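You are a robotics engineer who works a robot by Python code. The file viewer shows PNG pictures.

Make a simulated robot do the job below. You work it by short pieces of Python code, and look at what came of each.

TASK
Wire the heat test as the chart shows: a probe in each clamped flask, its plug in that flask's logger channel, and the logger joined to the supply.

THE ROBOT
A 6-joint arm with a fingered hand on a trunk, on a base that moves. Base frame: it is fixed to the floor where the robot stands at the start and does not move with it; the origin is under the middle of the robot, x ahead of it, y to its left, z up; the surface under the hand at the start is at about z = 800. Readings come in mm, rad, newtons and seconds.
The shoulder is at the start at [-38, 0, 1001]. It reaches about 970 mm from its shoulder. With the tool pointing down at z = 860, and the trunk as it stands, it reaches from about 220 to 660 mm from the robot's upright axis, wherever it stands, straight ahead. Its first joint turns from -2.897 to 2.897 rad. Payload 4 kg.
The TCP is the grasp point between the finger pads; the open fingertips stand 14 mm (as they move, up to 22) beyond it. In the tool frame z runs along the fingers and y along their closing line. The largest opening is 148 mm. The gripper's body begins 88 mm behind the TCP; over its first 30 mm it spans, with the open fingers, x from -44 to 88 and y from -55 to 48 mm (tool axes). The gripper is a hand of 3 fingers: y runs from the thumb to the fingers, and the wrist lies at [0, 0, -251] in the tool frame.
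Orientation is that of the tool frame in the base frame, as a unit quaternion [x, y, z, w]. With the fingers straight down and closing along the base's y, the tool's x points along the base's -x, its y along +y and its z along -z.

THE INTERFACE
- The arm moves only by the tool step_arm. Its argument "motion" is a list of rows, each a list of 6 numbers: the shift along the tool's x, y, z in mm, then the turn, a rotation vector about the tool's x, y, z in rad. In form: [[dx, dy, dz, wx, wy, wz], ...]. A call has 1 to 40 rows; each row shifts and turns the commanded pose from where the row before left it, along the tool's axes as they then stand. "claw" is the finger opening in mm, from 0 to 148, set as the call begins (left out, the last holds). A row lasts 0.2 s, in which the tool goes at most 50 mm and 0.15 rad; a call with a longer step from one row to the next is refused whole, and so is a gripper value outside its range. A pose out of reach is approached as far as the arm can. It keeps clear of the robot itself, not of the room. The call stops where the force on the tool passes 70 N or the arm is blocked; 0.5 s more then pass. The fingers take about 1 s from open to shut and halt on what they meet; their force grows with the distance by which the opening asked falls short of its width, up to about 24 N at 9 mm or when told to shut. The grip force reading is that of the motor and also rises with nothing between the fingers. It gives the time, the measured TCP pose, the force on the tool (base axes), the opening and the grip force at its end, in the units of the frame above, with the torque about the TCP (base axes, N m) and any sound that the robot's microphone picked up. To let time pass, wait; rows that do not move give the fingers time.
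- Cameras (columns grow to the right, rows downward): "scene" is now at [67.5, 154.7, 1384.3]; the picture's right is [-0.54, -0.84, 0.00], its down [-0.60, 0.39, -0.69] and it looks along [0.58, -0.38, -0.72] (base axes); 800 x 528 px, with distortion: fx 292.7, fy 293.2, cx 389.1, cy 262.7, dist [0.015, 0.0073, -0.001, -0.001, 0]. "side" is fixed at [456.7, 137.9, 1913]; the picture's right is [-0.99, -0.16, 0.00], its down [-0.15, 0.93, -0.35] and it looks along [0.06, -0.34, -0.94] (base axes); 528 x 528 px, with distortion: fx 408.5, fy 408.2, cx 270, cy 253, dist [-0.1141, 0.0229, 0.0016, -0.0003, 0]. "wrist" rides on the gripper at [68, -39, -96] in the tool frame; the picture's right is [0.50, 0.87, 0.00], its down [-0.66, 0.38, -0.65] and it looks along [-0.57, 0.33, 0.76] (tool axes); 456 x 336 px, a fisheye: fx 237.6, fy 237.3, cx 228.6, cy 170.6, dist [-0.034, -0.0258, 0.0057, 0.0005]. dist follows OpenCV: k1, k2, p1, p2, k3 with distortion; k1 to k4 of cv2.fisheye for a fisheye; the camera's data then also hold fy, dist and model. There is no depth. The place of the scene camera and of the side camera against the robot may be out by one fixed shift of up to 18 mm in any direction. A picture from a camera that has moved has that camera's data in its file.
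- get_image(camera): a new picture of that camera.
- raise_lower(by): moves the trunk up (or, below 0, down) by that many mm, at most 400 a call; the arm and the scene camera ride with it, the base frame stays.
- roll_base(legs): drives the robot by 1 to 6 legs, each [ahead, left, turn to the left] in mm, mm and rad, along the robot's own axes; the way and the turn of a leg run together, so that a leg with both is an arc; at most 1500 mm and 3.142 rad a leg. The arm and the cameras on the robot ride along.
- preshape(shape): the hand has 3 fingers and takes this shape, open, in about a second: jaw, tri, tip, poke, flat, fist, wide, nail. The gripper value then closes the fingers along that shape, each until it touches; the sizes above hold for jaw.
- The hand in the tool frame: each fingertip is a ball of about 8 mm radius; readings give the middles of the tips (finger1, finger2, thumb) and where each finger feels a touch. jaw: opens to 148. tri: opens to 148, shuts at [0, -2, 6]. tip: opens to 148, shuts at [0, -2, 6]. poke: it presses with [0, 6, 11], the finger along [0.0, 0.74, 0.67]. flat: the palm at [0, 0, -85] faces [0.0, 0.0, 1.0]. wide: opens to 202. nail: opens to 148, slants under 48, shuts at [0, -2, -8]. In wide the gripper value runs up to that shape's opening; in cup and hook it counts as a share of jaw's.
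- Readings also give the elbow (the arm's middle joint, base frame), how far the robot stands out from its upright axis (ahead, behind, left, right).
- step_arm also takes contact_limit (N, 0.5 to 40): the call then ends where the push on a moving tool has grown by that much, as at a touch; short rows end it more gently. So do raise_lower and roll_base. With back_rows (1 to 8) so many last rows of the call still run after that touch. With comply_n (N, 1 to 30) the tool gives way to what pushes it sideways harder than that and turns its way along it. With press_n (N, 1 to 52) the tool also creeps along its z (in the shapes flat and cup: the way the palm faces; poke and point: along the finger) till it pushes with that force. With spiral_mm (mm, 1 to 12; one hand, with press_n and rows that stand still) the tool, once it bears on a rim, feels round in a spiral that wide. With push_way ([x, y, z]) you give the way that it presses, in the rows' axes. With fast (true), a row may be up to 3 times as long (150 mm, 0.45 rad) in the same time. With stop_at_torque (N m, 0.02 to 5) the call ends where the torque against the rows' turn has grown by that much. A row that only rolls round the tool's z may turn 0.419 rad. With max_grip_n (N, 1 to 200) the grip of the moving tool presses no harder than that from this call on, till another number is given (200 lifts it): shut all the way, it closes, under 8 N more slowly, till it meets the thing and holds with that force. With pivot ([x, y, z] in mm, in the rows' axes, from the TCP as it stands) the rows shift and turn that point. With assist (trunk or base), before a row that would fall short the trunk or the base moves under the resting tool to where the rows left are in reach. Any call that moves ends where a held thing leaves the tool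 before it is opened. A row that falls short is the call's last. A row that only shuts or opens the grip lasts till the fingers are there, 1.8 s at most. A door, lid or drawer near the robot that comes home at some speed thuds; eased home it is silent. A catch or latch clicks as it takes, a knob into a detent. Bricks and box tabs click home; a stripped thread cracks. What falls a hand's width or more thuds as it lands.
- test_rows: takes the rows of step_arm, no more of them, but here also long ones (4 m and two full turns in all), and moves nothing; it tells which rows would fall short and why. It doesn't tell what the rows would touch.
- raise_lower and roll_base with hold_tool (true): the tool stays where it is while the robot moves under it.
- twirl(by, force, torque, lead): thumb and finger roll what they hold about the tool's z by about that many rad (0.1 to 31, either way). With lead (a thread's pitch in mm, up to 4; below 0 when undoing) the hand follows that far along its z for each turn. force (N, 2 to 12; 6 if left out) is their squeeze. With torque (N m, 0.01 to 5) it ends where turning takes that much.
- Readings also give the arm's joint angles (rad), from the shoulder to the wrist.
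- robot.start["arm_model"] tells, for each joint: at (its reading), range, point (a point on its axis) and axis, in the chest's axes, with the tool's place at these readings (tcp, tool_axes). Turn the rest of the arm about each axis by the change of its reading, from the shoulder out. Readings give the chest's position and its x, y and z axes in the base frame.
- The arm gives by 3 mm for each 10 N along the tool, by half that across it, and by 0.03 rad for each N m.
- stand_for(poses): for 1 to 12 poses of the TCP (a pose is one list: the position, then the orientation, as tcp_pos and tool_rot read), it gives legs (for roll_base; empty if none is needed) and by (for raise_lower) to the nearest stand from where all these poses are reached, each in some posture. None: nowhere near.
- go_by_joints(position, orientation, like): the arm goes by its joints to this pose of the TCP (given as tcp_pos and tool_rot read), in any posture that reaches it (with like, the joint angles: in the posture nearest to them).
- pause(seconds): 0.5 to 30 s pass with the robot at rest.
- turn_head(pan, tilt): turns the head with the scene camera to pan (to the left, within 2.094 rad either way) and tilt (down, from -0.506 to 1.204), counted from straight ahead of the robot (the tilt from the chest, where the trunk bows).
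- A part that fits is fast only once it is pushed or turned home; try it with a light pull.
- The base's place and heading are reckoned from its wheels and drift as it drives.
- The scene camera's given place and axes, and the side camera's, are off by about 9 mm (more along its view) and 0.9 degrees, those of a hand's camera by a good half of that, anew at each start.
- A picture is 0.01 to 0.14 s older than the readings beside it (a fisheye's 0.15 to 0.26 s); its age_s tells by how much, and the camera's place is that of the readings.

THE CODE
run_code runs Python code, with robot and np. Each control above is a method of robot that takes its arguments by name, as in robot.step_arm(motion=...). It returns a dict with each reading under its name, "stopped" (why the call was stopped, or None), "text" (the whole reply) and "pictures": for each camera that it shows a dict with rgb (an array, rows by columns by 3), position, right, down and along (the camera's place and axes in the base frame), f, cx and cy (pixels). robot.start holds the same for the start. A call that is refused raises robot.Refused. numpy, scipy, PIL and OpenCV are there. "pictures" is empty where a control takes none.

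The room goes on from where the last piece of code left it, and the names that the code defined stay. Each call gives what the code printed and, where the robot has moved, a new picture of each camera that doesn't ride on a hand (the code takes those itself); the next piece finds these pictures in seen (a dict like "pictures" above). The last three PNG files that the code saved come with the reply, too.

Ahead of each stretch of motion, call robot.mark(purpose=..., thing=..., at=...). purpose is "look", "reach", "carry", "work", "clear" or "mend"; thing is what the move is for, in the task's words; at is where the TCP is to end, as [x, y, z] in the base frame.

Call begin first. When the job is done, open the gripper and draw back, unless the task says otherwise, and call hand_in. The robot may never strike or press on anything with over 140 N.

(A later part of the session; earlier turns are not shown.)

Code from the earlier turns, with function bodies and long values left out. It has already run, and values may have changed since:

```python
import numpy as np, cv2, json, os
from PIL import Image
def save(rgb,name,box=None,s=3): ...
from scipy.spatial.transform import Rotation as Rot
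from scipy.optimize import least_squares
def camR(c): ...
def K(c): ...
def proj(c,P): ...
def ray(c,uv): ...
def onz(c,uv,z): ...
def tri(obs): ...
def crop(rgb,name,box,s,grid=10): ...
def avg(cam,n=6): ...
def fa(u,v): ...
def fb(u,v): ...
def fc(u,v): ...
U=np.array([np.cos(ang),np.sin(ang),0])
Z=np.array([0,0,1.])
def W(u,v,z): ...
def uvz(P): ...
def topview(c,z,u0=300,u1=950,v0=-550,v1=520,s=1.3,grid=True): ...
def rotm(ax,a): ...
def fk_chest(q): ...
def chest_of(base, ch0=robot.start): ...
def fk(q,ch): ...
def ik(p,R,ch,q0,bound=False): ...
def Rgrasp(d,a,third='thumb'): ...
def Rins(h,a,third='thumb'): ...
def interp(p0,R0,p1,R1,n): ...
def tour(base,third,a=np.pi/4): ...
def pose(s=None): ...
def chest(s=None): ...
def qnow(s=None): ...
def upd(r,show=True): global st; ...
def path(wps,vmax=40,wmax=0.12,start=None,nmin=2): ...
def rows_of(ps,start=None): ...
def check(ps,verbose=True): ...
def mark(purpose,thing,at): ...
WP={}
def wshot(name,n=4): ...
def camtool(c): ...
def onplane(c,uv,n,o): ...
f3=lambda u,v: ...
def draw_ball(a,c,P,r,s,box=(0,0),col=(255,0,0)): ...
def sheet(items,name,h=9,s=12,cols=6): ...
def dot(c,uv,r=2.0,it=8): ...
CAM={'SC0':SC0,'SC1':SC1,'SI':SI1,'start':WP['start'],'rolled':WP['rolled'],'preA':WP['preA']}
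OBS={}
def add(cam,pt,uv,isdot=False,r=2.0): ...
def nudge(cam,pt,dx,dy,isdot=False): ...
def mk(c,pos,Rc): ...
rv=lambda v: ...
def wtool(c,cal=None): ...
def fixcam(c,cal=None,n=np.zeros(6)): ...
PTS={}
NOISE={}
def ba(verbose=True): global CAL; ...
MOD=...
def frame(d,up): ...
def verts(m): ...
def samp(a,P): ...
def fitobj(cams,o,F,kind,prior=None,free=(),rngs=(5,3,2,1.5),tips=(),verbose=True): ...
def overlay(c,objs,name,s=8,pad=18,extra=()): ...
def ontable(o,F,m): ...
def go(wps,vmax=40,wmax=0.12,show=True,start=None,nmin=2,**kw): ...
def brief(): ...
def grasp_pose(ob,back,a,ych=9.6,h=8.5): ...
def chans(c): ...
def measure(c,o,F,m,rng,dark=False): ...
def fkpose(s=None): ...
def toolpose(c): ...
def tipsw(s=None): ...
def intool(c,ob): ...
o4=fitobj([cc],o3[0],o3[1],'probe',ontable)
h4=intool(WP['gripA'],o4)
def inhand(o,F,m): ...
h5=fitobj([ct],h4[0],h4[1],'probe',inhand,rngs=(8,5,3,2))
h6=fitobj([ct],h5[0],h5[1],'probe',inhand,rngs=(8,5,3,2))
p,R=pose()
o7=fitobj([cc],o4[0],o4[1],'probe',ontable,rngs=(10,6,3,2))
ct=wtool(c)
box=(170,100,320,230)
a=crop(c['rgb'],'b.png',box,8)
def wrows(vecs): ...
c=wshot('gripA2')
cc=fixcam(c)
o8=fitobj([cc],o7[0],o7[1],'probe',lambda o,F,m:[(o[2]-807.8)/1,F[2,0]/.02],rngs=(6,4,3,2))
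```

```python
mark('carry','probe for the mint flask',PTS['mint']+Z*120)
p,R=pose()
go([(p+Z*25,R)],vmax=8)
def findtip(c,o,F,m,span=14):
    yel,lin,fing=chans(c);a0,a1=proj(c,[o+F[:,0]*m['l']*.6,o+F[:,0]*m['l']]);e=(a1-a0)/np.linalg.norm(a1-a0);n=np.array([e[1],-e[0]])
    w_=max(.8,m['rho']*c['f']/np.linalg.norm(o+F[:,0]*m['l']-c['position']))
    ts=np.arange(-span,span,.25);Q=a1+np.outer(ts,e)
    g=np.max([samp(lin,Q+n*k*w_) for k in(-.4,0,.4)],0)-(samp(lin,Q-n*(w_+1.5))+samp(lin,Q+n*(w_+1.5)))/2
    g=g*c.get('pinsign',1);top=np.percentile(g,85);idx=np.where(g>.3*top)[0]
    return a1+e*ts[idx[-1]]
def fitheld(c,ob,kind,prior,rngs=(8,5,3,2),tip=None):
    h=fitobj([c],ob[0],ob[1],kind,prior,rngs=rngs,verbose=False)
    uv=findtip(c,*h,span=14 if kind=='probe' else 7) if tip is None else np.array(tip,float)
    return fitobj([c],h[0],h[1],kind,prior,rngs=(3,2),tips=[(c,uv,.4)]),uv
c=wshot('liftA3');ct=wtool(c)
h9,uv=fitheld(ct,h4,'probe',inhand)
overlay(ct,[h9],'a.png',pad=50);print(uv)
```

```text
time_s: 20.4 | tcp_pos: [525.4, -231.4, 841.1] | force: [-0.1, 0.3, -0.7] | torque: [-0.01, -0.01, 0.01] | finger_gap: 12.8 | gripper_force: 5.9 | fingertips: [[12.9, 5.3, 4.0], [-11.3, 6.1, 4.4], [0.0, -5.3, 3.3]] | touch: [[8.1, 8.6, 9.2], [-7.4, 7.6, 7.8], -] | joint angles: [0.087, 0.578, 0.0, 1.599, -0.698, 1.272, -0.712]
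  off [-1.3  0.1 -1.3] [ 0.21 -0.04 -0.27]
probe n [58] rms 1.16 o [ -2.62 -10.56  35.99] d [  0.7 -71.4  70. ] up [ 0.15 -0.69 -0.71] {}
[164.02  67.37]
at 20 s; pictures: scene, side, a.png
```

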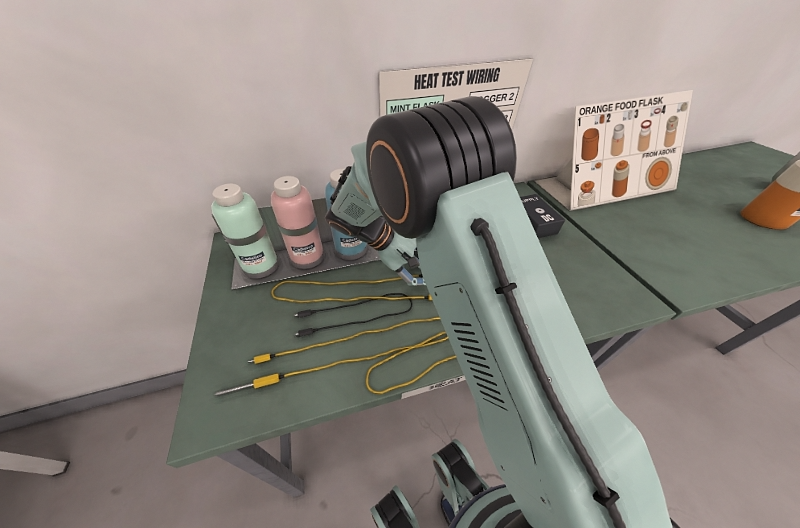

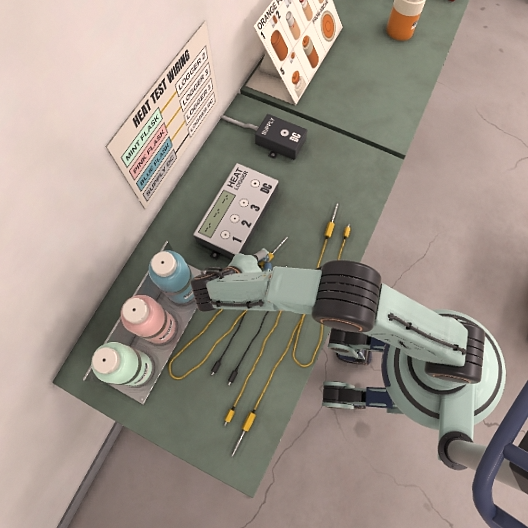

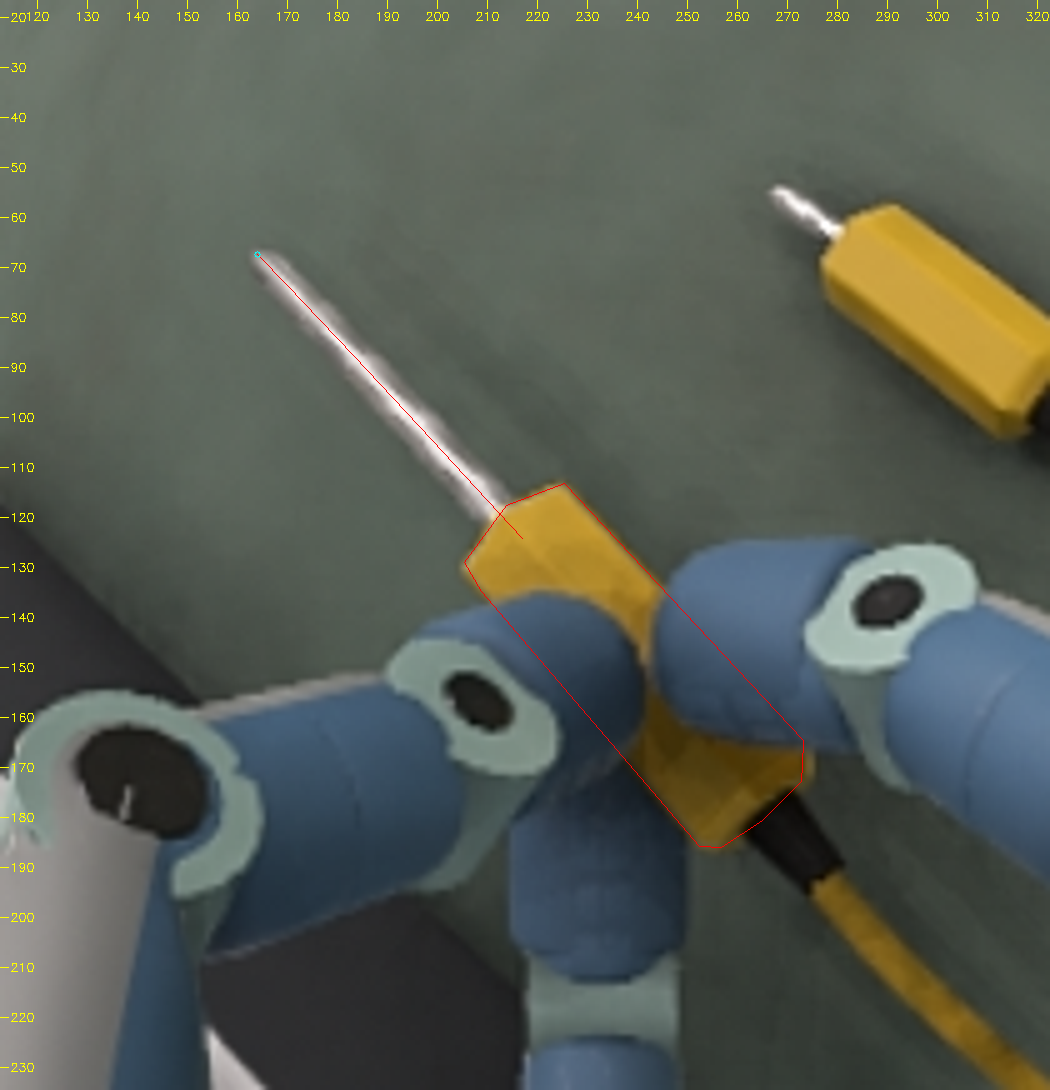

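```python
upd(robot.pause(seconds=1.5),False);brief()
c=wshot('liftA4');ct=wtool(c)
h10,uv=fitheld(ct,h9,'probe',inhand)
overlay(ct,[h10],'a.png',pad=50);print(uv)
```

```text
time_s: 21.9 | tcp_pos: [525.3, -231.4, 841.0] | force: [-0.5, -0.5, 0.1] | mean force: [0.01, -0.02, -0.35] | torque: [0.01, 0.02, 0.03] | finger_gap: 12.8 | gripper_force: 5.8 | fingertips: [[12.9, 5.3, 4.0], [-11.3, 6.1, 4.4], [0.0, -5.3, 3.3]] | touch: [[8.2, 8.2, 9.3], [-7.1, 8.2, 8.0], -] | joint angles: [0.087, 0.579, 0.0, 1.599, -0.698, 1.274, -0.712]
probe n [55] rms 1.47 o [  1.51 -14.39  29.66] d [ 19.7 -88.3  42.7] up [ 0.07 -0.42 -0.9 ] {}
[144.5   47.07]
at 22 s; pictures: scene, side, a.png
```

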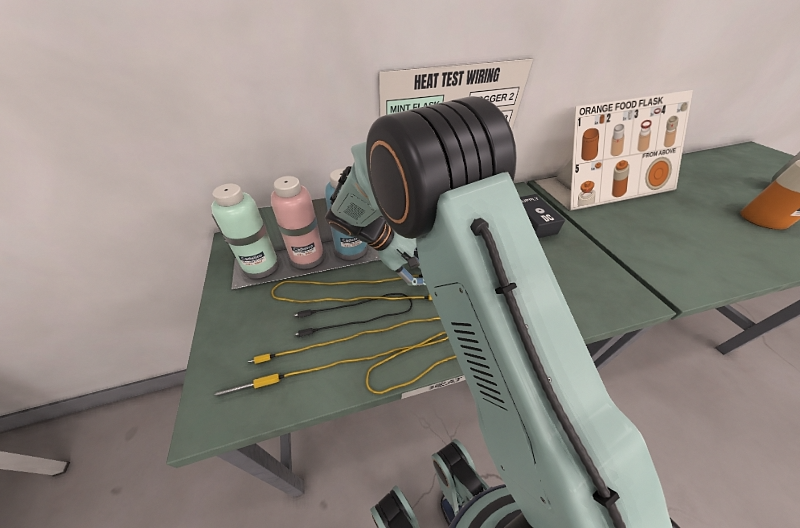

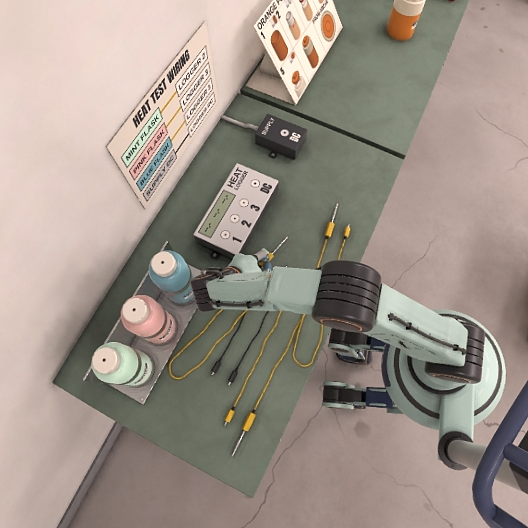

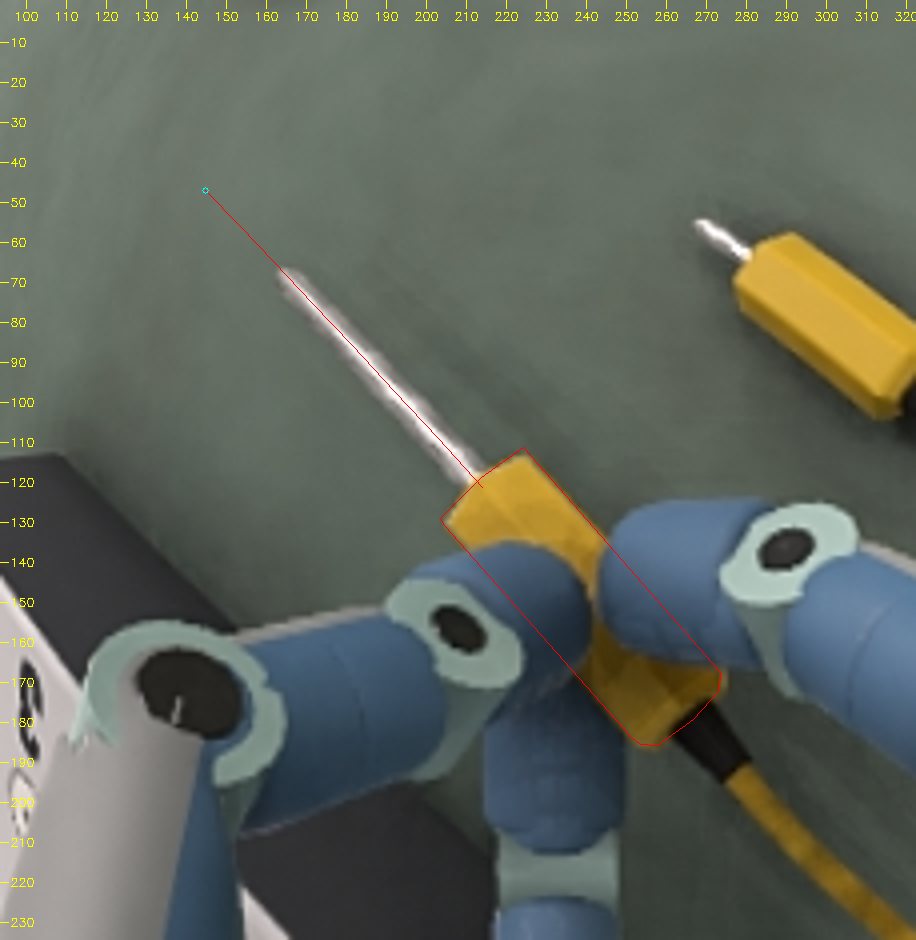

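```python
def findtip(c,o,F,m,span=14):
    yel,lin,fing=chans(c);a0,a1=proj(c,[o+F[:,0]*m['l']*.6,o+F[:,0]*m['l']]);e=(a1-a0)/np.linalg.norm(a1-a0);n=np.array([e[1],-e[0]])
    w_=max(.8,m['rho']*c['f']/np.linalg.norm(o+F[:,0]*m['l']-c['position']))
    ts=np.arange(-span,span,.25);Q=a1+np.outer(ts,e)
    g=np.max([samp(lin,Q+n*k*w_) for k in(-.4,0,.4)],0)-(samp(lin,Q-n*(w_+1.5))+samp(lin,Q+n*(w_+1.5)))/2
    top=np.percentile(g,85);idx=np.where(g>.3*top)[0]
    return a1+e*ts[idx[-1]]
def obst(P):
    u,v,z=uvz(P);d={}
    for k in('mint','pink','blue'):
        f=uvz(PTS[k]);r=np.hypot(u-f[0],v-f[1])
        d[k]=min(np.hypot(max(r-47,0),max(z-1008,0)),np.hypot(max(r-29,0),max(z-1036,0)))
    bx=lambda u0,u1,v0,v1,z1:np.linalg.norm([max(u0-u,u-u1,0),max(v0-v,v-v1,0),max(z-z1,0)])
    d['logger']=bx(641,779,-299,-41,853);d['supply']=bx(655,780,-502,-415,854);d['wall']=925-u;d['table']=z-800
    return d
def clear(ps,extra=None):
    parts={'palm':([0,0,-110],56),'cuff':([0,0,-180],48),'wrist':([0,0,-251],60),'cam':([78,-45,-108],28),'k1':([42,24,-42],12),'k2':([-42,24,-42],12),'kt':([0,-48,-42],12)}
    if extra is not None:parts['tip']=(extra,0)
    out={}
    for n,(pt,r) in parts.items():
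        best=min(((dd-r,k,i) for i,(p,R) in enumerate(ps) for k,dd in obst(p+R@np.array(pt,float)).items()));out[n]=(int(best[0]),best[1],best[2])
    print('clear',out)
def place_pose(hob,tipw,h):
    # tool pose putting the held thing's axis straight down, its tip at tipw, the hand toward h
    o,F,m=hob;d=F[:,0];h=np.array(h,float);h/=np.linalg.norm(h)
    b=-np.array([0,0,1.]);b=b-d*(b@d);b/=np.linalg.norm(b)
    R=np.array([-Z,h,np.cross(-Z,h)]).T@np.array([d,b,np.cross(d,b)])
    return np.array(tipw)-R@(o+d*m['l']),R
hA=(np.array([-1.,-12,33.5]),frame([0,-.712,.702],[0,-.7,-.7]),MOD['probe'])
hm=W(-.8,-.6,0)
p1,R1=place_pose(hA,PTS['mint']+Z*22,hm);p0,R0=pose()
sl=lambda s:R0@Rot.from_rotvec(Rot.from_matrix(R0.T@R1).as_rotvec()*s).as_matrix()
wps=[(W(575,-20,930),sl(.2)),(W(600,170,1110),sl(.75)),(p1-U*60+Z*12,R1),(p1,R1)]
ps=path(wps,30,.1);check(ps);clear(ps,hA[0]+hA[1][:,0]*70);print(uvz(p1),robot.test_rows(motion=rows_of(ps))['text'])
```

```text
rows 24 qend [-0.15  0.32  1.09  0.17  0.76 -0.28] err 0.000 margin [2.65 1.46 0.96 2.16 0.73 2.2 ] min|q5| 0.69 maxdq [0.04 0.08 0.11 0.07 0.06 0.07]
clear {'palm': (51, 'logger', 0), 'cuff': (48, 'blue', 0), 'wrist': (22, 'blue', 0), 'cam': (132, 'table', 0), 'k1': (53, 'table', 0), 'k2': (14, 'logger', 0), 'kt': (83, 'logger', 0), 'tip': (21, 'mint', 23)}
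[ 727.45  331.31 1159.35] every row is in reach
fingertips at the last pose, as now bent (base frame): [[796.0, 114.0, 1161.0], [804.0, 91.0, 1161.0], [792.0, 99.0, 1153.0]]
at 22 s; pictures: scene, side
```

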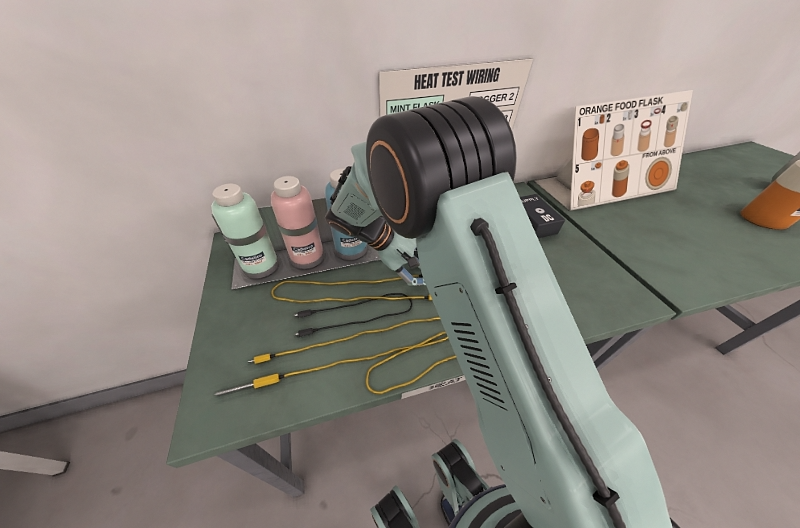

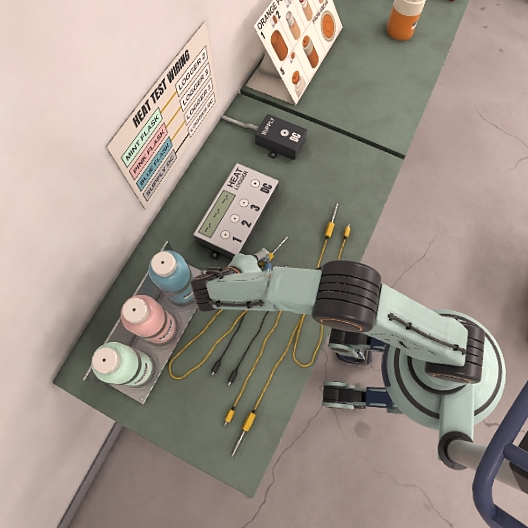

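```python
mark('carry','probe for the mint flask',p1)
go(wps,30,.1)
c=wshot('ovMint');ct=wtool(c);sc=avg('scene');si=avg('side')
save(c['rgb'],'a.png',None,3)
crop(sc['rgb'],'b.png',(170,80,320,260),6)
crop(si['rgb'],'c.png',(40,280,220,440),6)
```

```text
time_s: 27.1 | tcp_pos: [793.5, 101.2, 1157.9] | force: [0.2, 0.0, -1.6] | torque: [0.0, 0.01, -0.02] | finger_gap: 12.7 | gripper_force: 6.0 | fingertips: [[12.9, 5.2, 4.1], [-12.1, 4.3, 3.9], [0.0, -5.3, 3.3]] | touch: [[6.9, 7.7, 8.9], [-7.6, 8.0, 9.2], [-0.1, -0.9, 8.6]] | joint angles: [-0.157, 0.318, 0.0, 1.093, 0.162, 0.764, -0.276]
  off [ 0.26  2.62 -1.45] [-0.15  0.05  0.07]
at 27 s; pictures: scene, side, a.png, b.png, c.png
```

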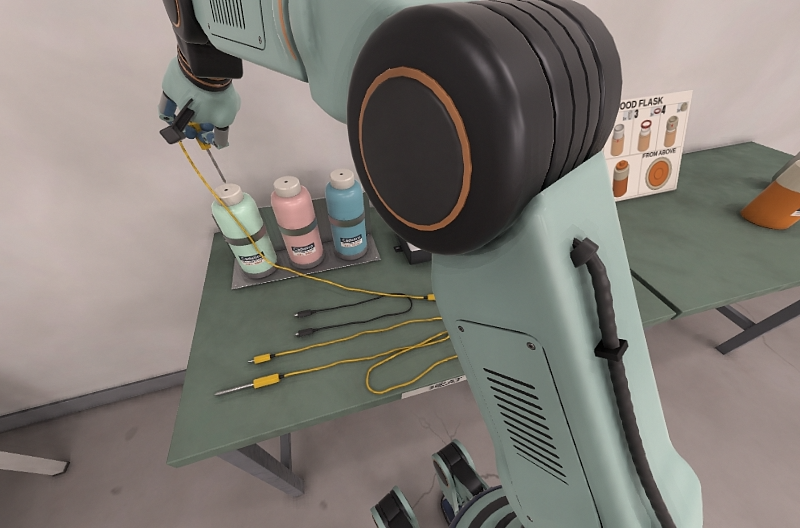

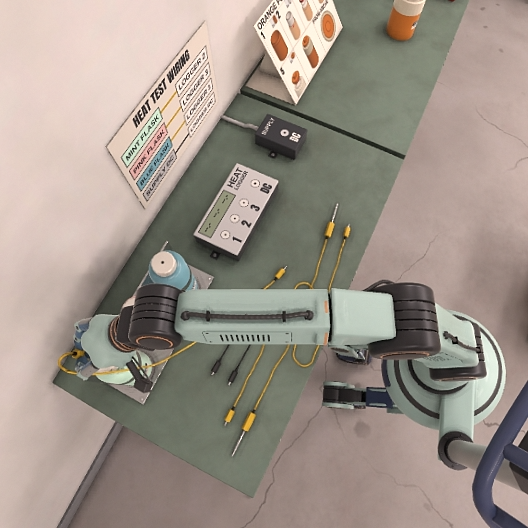

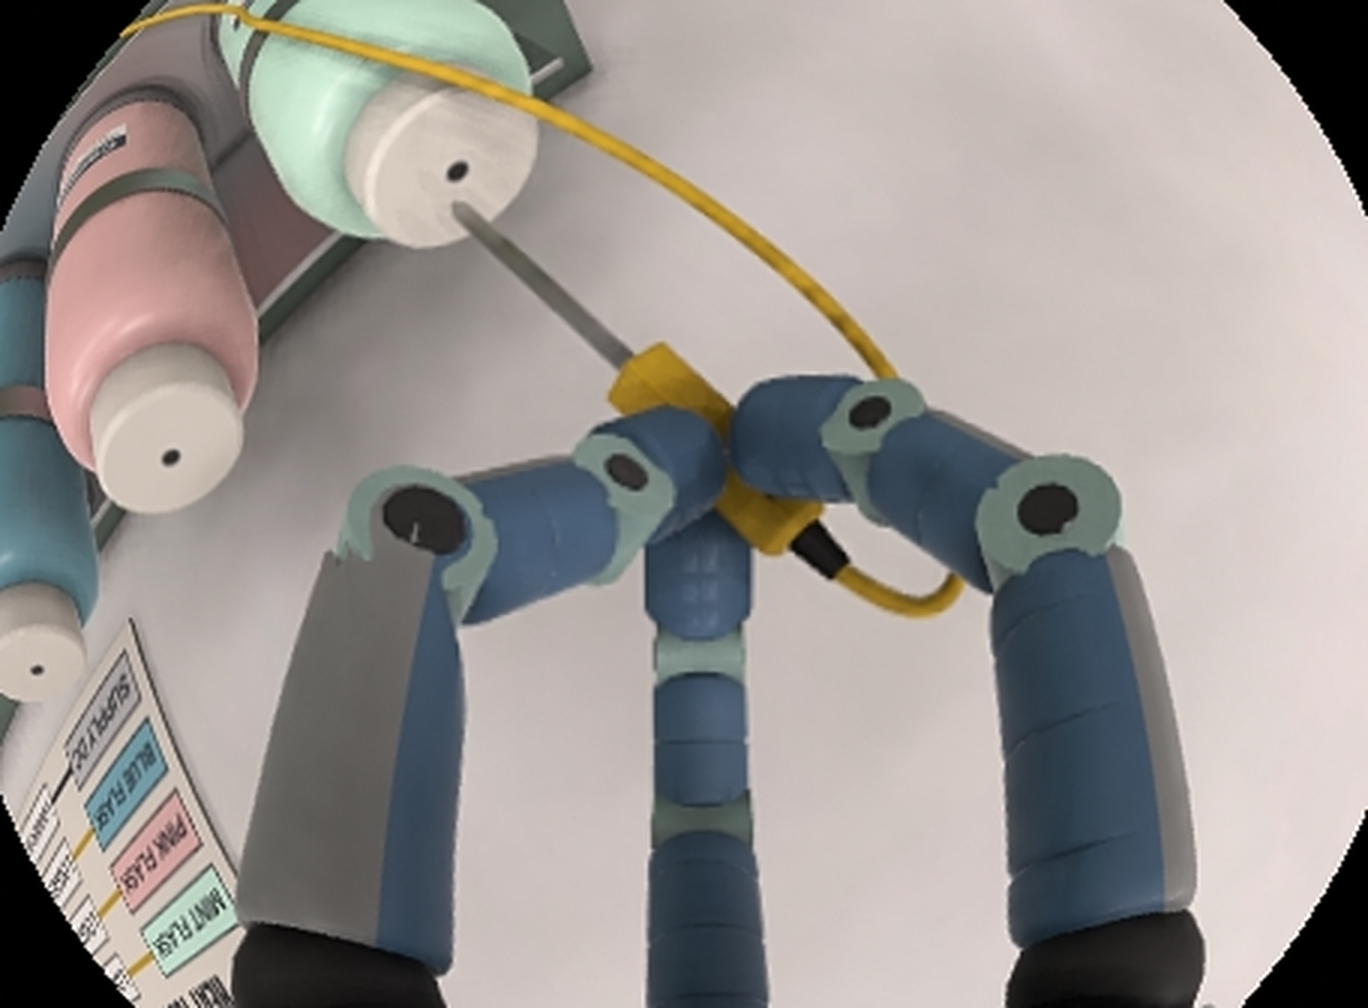

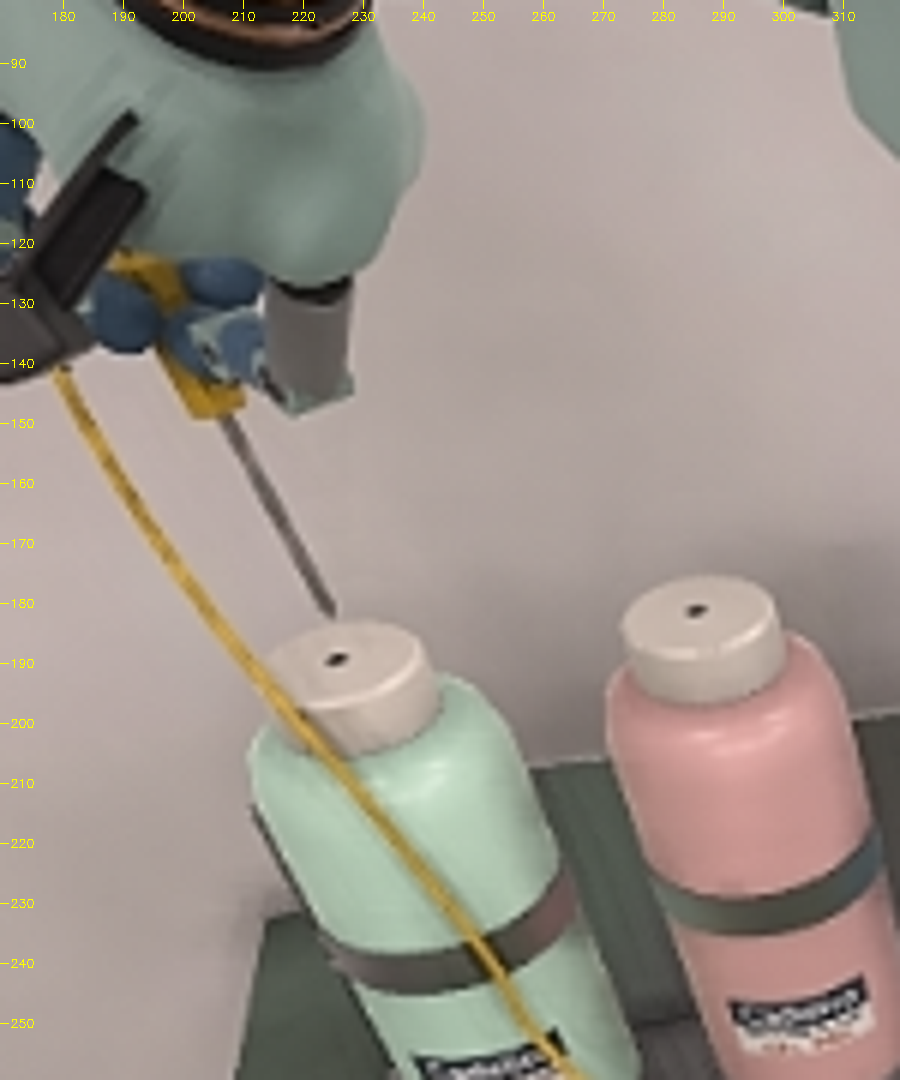

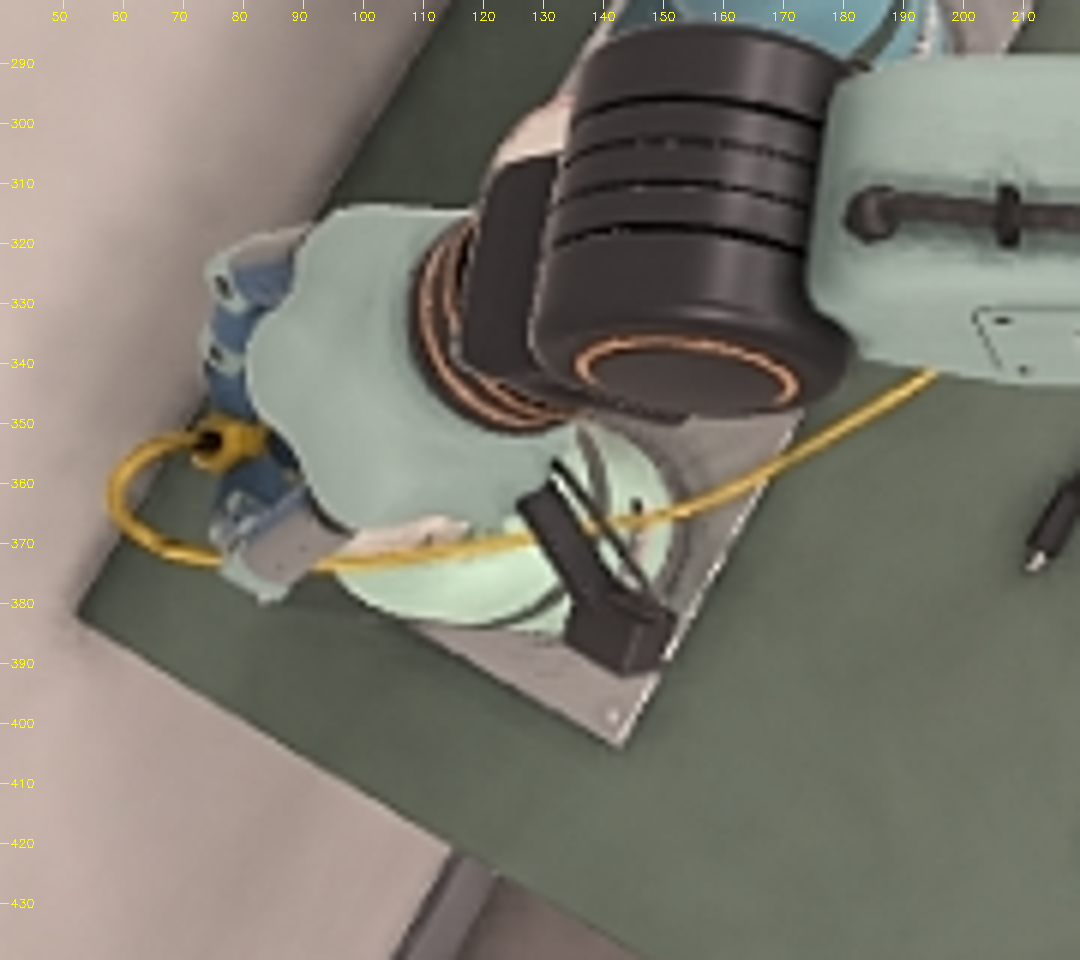

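```python
def findtip(c,o,F,m,span=14):
    yel,lin,fing=chans(c);a0,a1=proj(c,[o+F[:,0]*m['l']*.6,o+F[:,0]*m['l']]);e=(a1-a0)/np.linalg.norm(a1-a0);n=np.array([e[1],-e[0]])
    w_=max(.8,m['rho']*c['f']/np.linalg.norm(o+F[:,0]*m['l']-c['position']));lin=lin*c.get('pinsign',1)
    ts=np.arange(-span,span,.25);Q=a1+np.outer(ts,e)
    g=np.max([samp(lin,Q+n*k*w_) for k in(-.4,0,.4)],0)-(samp(lin,Q-n*(w_+1.5))+samp(lin,Q+n*(w_+1.5)))/2
    top=np.percentile(g,85);idx=np.where(g>.3*top)[0]
    return a1+e*ts[idx[-1]]
CAM['ovMint']=WP['ovMint'];CAM['scM']=sc
add('ovMint','mint',f3(458,171),True,5.5);add('ovMint','pink',f3(171,457),True,5);add('ovMint','blue',f3(37,670),True,4)
for k in('mint','pink','blue'):add('scM',k,OBS[('SC1',k)],True)
ba(1)
cw=fixcam(WP['ovMint'],None,NOISE['ovMint']);cw['pinsign']=-1
cs=fixcam(sc,None,NOISE['scM']);cs['pinsign']=-1
ci=fixcam(si,None,NOISE['SI'])
print(NOISE['ovMint'],NOISE['scM'])
tipw,e=tri([(cw,f3(452,201)),(cs,(170+334/6-.5,80+619/6-.5))]);print('tip',tipw,tipw-PTS['mint'],e)
def toworld(c,n,hob):
    p,R=toolpose(c);p=p+n[:3];R=rv(n[3:]/300)@R;return p+R@hob[0],R@hob[1],hob[2]
ob=toworld(WP['ovMint'],NOISE['ovMint'],hA)
d=tipw-(ob[0]-ob[1][:,0]*28);d/=np.linalg.norm(d)
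ob=fitobj([cw,cs],tipw-d*70,frame(d,ob[1][:,2]),'probe',None,rngs=(4,3,2),tips=[(cw,f3(452,201),.5),(cs,(170+334/6-.5,80+619/6-.5),.5)])
print('tip',ob[0]+ob[1][:,0]*70-PTS['mint'])
overlay(cw,[ob],'a.png',extra=[PTS['mint']]);overlay(cs,[ob],'b.png',s=10,extra=[PTS['mint']]);overlay(ci,[ob],'c.png',s=10,extra=[ob[0]-ob[1][:,0]*56])
```

```text
cost 24.217535261104693 {'w': array([-3.63, -1.71,  2.84,  0.49,  0.15, -0.91]), 'sc': array([  1.61, -10.67, -14.88,  -0.54,   0.47,  -1.39]), 'si': array([ -2.23, -15.63, -15.57,   1.77,  -1.02,  -1.85])} sd w [0.53 0.52 0.68 0.69 0.71 0.61] base [1.08 0.21 0.26]
L1 [ 643.43 -285.36  854.32] [699.32 -79.87 854.32] sd [0.9  0.91 1.07]
L2 [ 626.95 -337.84  854.31] [ 699.29 -134.87  854.31] sd [0.9  1.01 1.06]
L3 [ 611.05 -390.47  854.35] [ 699.86 -189.85  854.35] sd [1.   1.1  1.07]
LDC [ 589.8  -457.14  854.35] [ 699.52 -259.83  854.35] sd [1.01 1.44 1.07]
SDC [ 530.2  -647.39  854.71] [ 699.55 -459.19  854.71] sd [1.56 2.28 1.91]
blue [ 737.4  -126.36 1035.97] [ 741.44   99.96 1035.97] sd [0.92 0.84 1.01]
mint [ 809.58  103.48 1035.93] [ 741.58  340.86 1035.93] sd [1.28 0.77 1.08]
pink [ 773.5   -11.58 1035.95] [ 741.56  220.29 1035.95] sd [1.04 0.78 1.03]
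[-0.07 -0.05 -0.18  0.09 -0.01 -0.07] [-0.04 -0.01  0.05 -0.03 -0.03 -0.  ]
tip [ 798.88   99.28 1055.43] [-10.7   -4.19  19.5 ] [array([-0.1,  0.4]), array([-0.1,  0.1])]
probe n [57, 25] rms 0.78 o [ 807.11  103.   1125.57] d [-12.6  -5.4 -99.1] up [-0.91 -0.39  0.14] {}
tip [-11.29  -4.25  20.3 ]
at 27 s; pictures: a.png, b.png, c.png
```

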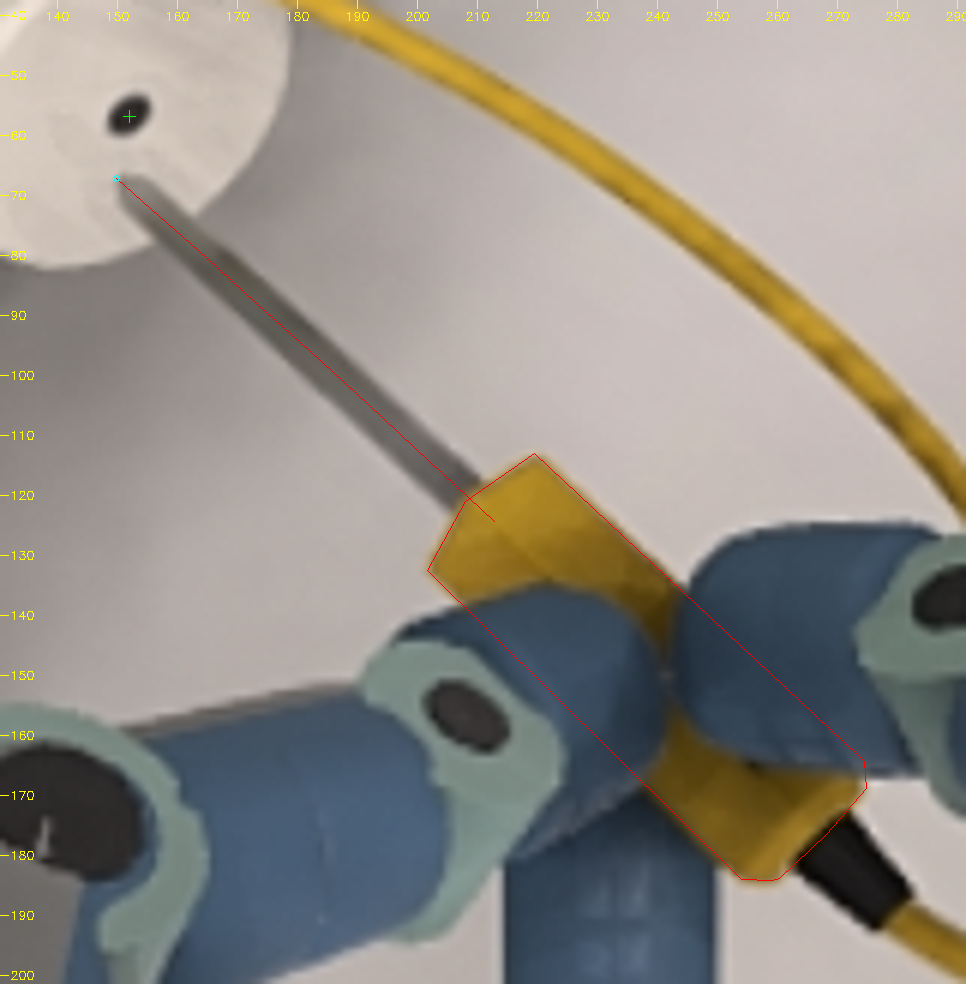

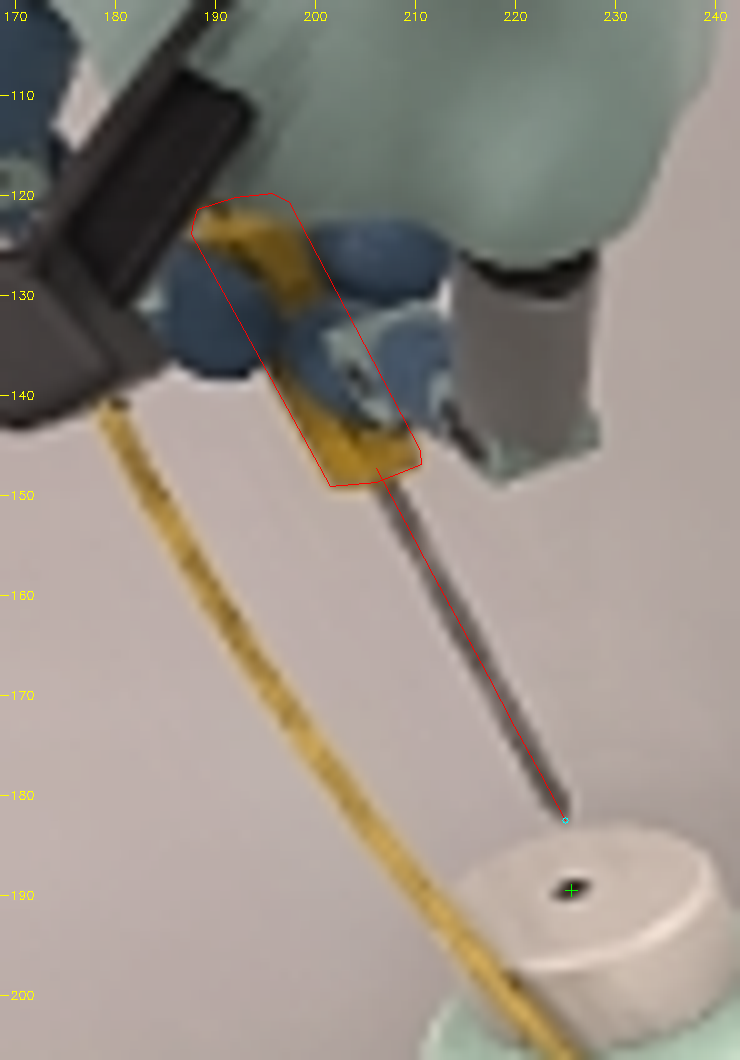

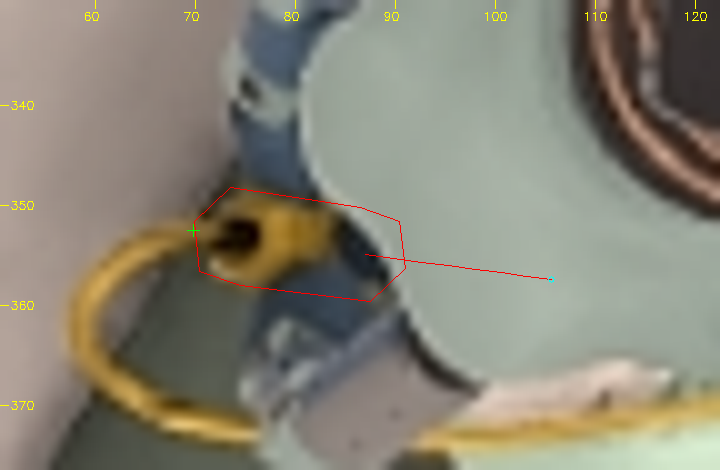

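```python
def curpose(name):
    c=WP[name];n=NOISE.get(name,np.zeros(6));p,R=toolpose(c);return p+n[:3],rv(n[3:]/300)@R
def totool(tp,ob): p,R=tp;return R.T@(ob[0]-p),R.T@ob[1],ob[2]
def fromtool(tp,ob): p,R=tp;return p+R@ob[0],R@ob[1],ob[2]
def align(tp,ob,target):
    d=ob[1][:,0];ax=np.cross(d,-Z);Rc=rv(ax/max(np.linalg.norm(ax),1e-9)*np.arctan2(np.linalg.norm(ax),d@-Z))
    tip=ob[0]+d*ob[2]['l'];return target+Rc@(tp[0]-tip),Rc@tp[1]
tp=curpose('ovMint');hA=totool(tp,ob);print(hA[0],hA[1][:,0])
tgt=align(tp,ob,PTS['mint']+Z*5)
go([tgt],vmax=8,wmax=.04,start=tp)
def look_hole(name,hole,hob,kind,use_scene=True,r=5.5,prior=None,tipuv=None,tipsc=None,sign=-1,refit=True):
    c=WP[name] if name in WP else wshot(name)
    cw=fixcam(c);cw['pinsign']=sign;H=PTS[hole]
    tp=toolpose(c);ob=fromtool(tp,hob)
    cams=[cw];tips=[]
    if use_scene:
        cs=fixcam(SCN[name] if name in SCN else SCN.setdefault(name,avg('scene')));cs['pinsign']=sign;cams.append(cs)
    return cams,tp,ob
SCN={}
cams,tp,ob=look_hole('ovMint2','mint',hA,'probe')
overlay(cams[0],[ob],'a.png',extra=[PTS['mint']]);overlay(cams[1],[ob],'b.png',s=10,extra=[PTS['mint']])
print(ob[0]+ob[1][:,0]*70-PTS['mint'],ob[1][:,0])
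```

```text
[ -2.05 -13.5   32.08] [-0.01 -0.8   0.6 ]
time_s: 28.8 | tcp_pos: [792.1, 97.8, 1142.8] | force: [-1.0, -0.7, -0.7] | torque: [-0.02, 0.0, 0.03] | finger_gap: 12.7 | gripper_force: 6.1 | fingertips: [[12.9, 5.2, 4.1], [-12.1, 4.3, 3.9], [0.0, -5.3, 3.3]] | touch: [[6.2, 8.5, 8.7], [-6.5, 7.5, 10.0], [0.3, -1.3, 8.4]] | joint angles: [-0.136, 0.244, 0.0, 1.328, 0.342, 0.482, -0.452]
  off [-0.27 -1.54  1.84] [ 0.01 -0.1   0.14]
[-0.05 -1.72  7.2 ] [ 0.  0. -1.]
at 29 s; pictures: scene, side, a.png, b.png
```

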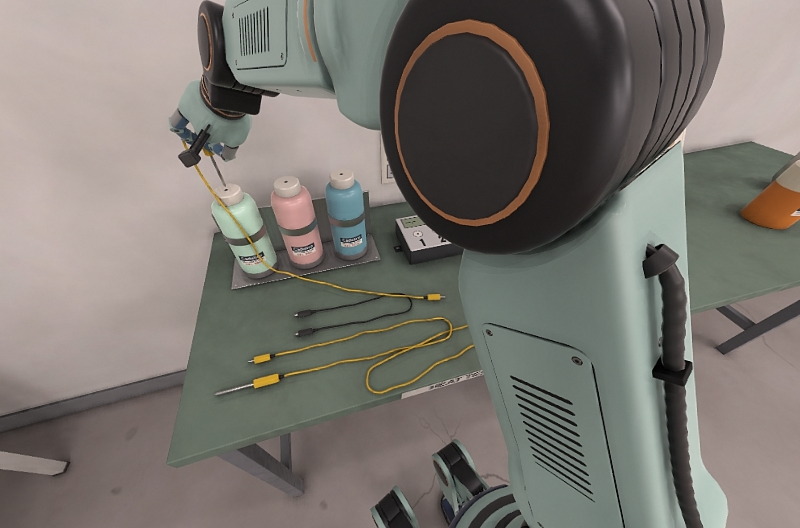

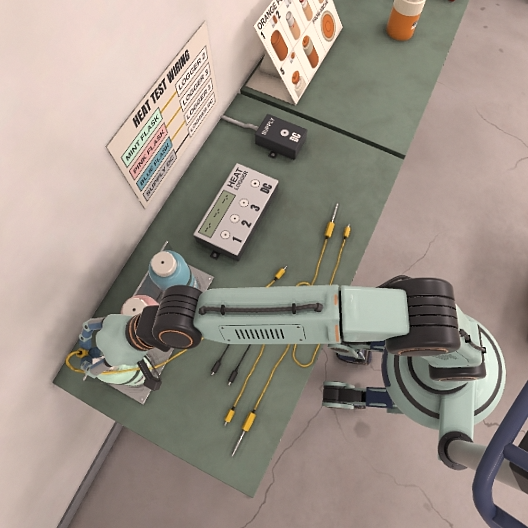

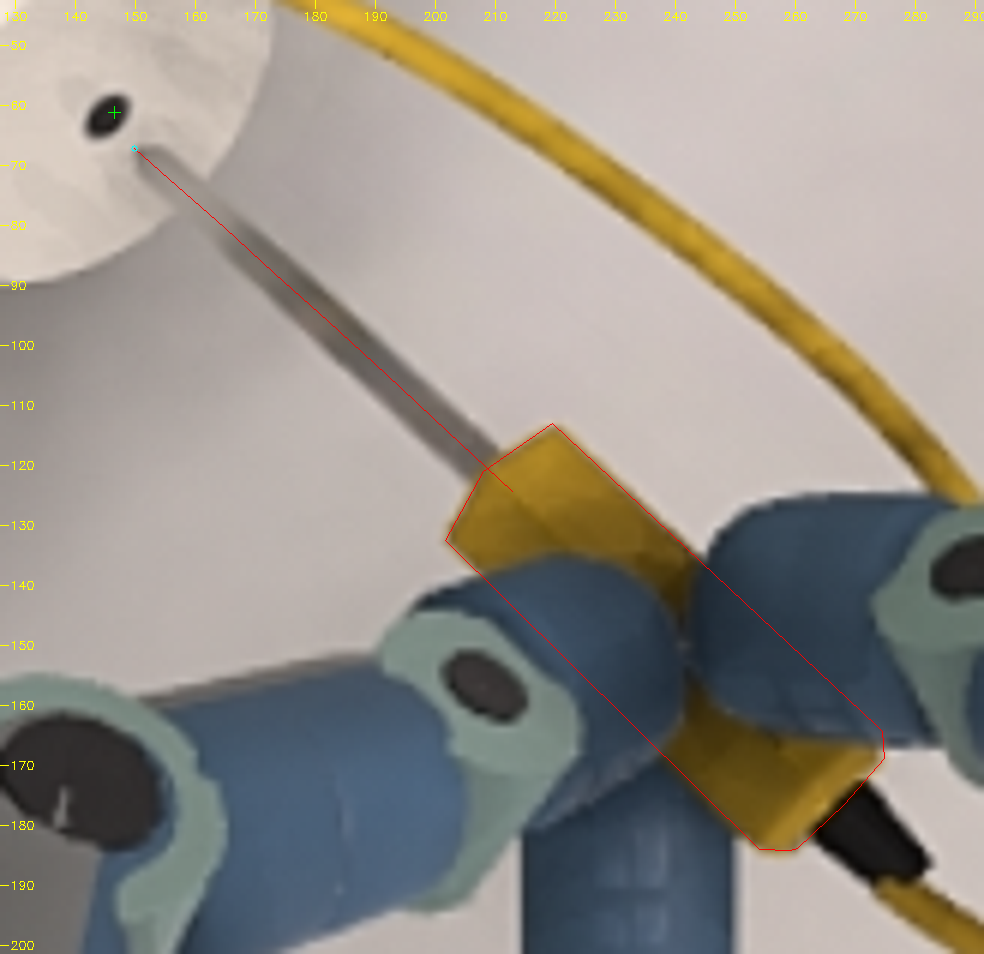

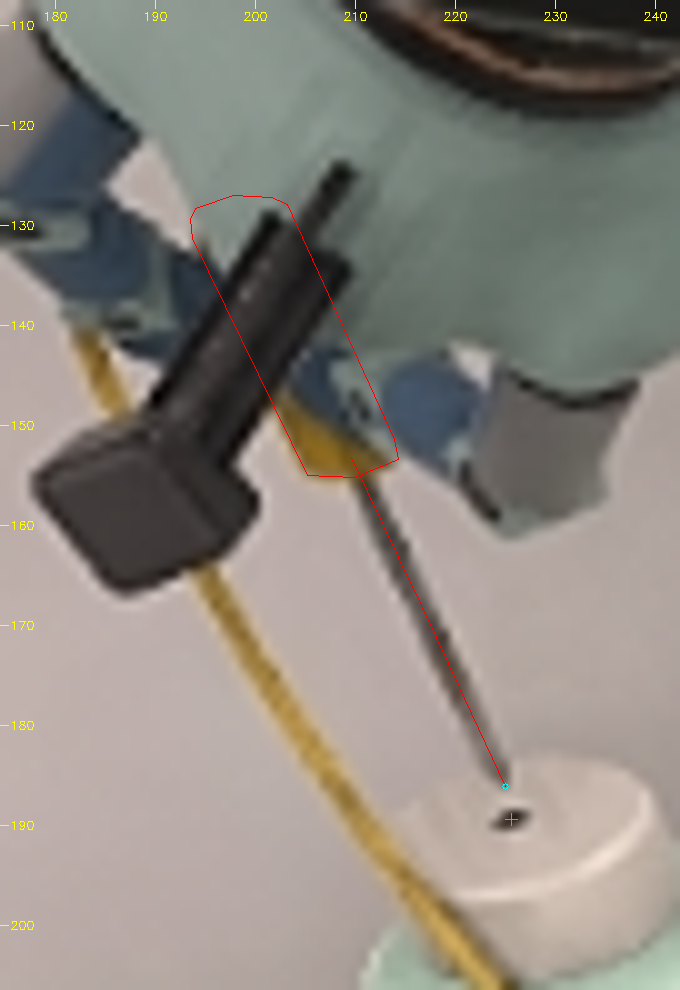

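```python
HOLE_R={'mint':3.5,'pink':3.5,'blue':3.5,'L1':2.3,'L2':2.3,'L3':2.3,'LDC':3,'SDC':3}
def localize(name,keys,addba=False,show=True):
    c=WP[name];cw=fixcam(c);obs={}
    for k in keys:
        if isinstance(k,tuple): obs[k[0]]=np.array(k[1],float);continue
        uv=proj(cw,PTS[k])[0];r=HOLE_R[k]*cw['f']/np.linalg.norm(PTS[k]-cw['position'])*1.3+1.3
        obs[k]=dot(c,uv,r)
    def f(n):
        e=proj(fixcam(c,None,n),[PTS[k] for k in obs])-np.array(list(obs.values()))
        return np.r_[e.ravel()/.3,n/[.8,.8,.8,.5,.5,.5]]
    s=least_squares(f,np.zeros(6));NOISE[name]=s.x
    if show:print('loc',s.x,'res',(s.fun[:-6]*.3).round(1))
    if addba:
        CAM[name]=c
        for k,uv in obs.items():OBS[(name,k)]=uv
    return curpose(name)
tp=localize('ovMint2',['mint','pink','blue'],True)
cw=fixcam(WP['ovMint2'],None,NOISE['ovMint2']);cw['pinsign']=-1;cs=cams[1]
print(proj(cs,PTS['mint']),dot(cs,proj(cs,PTS['mint'])[0]))
ob=fromtool(tp,hA);print(ob[0]+ob[1][:,0]*70-PTS['mint'])
ob=fitobj([cw,cs],ob[0],ob[1],'probe',None,rngs=(2,2),tips=[(cw,f3(452,201),.5)])
print(ob[0]+ob[1][:,0]*70-PTS['mint'])
```

```text
loc [ 0.26  0.97  0.15 -0.04  0.02 -0.  ] res [ 0.  -0.   0.1 -0.2 -0.   0.2]
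[[225.57 189.44]] [225.64 189.47]
[ 0.2  -0.76  7.35]
probe n [55, 14] rms 0.59 o [ 810.14  102.34 1113.11] d [   0.1    0.7 -100. ] up [-0.94 -0.33 -0.  ] {}
[ 0.64 -0.66  7.19]
at 29 s; pictures: none, as the robot has not moved
```

```python
mark('work','probe into the mint flask',tp[0]-Z*77)
cor=np.array([-.4,.7,0])
upd(robot.step_arm(motion=wrows([cor-Z*2,-Z*3,-Z*3,-Z*3,-Z*4]+[-Z*5]*12+[-Z*2.5,-Z*2]),contact_limit=3),False);brief()
c=wshot('inMint');ct=wtool(c)
overlay(ct,[hA],'a.png',pad=50)
print(toolpose(c)[0]-tp[0])
```

```text
time_s: 31.5 | tcp_pos: [793.2, 99.5, 1106.5] | force: [0.5, 0.4, -2.3] | torque: [-0.02, 0.04, 0.0] | finger_gap: 12.4 | gripper_force: 5.9 | fingertips: [[12.7, 6.4, 3.8], [-11.8, 6.6, 3.6], [0.0, -5.3, 3.3]] | touch: [[8.3, 8.2, 11.2], [-7.6, 8.5, 10.0], [0.6, -1.9, 9.7]] | joint angles: [-0.138, 0.26, 0.0, 1.41, 0.415, 0.393, -0.531] | stopped in row 11: the force on the tool changed by as much as was asked; the commanded pose now lies on the row's line, as far along as the tool got
[  0.66   0.65 -36.75]
at 32 s; pictures: scene, side, a.png
```

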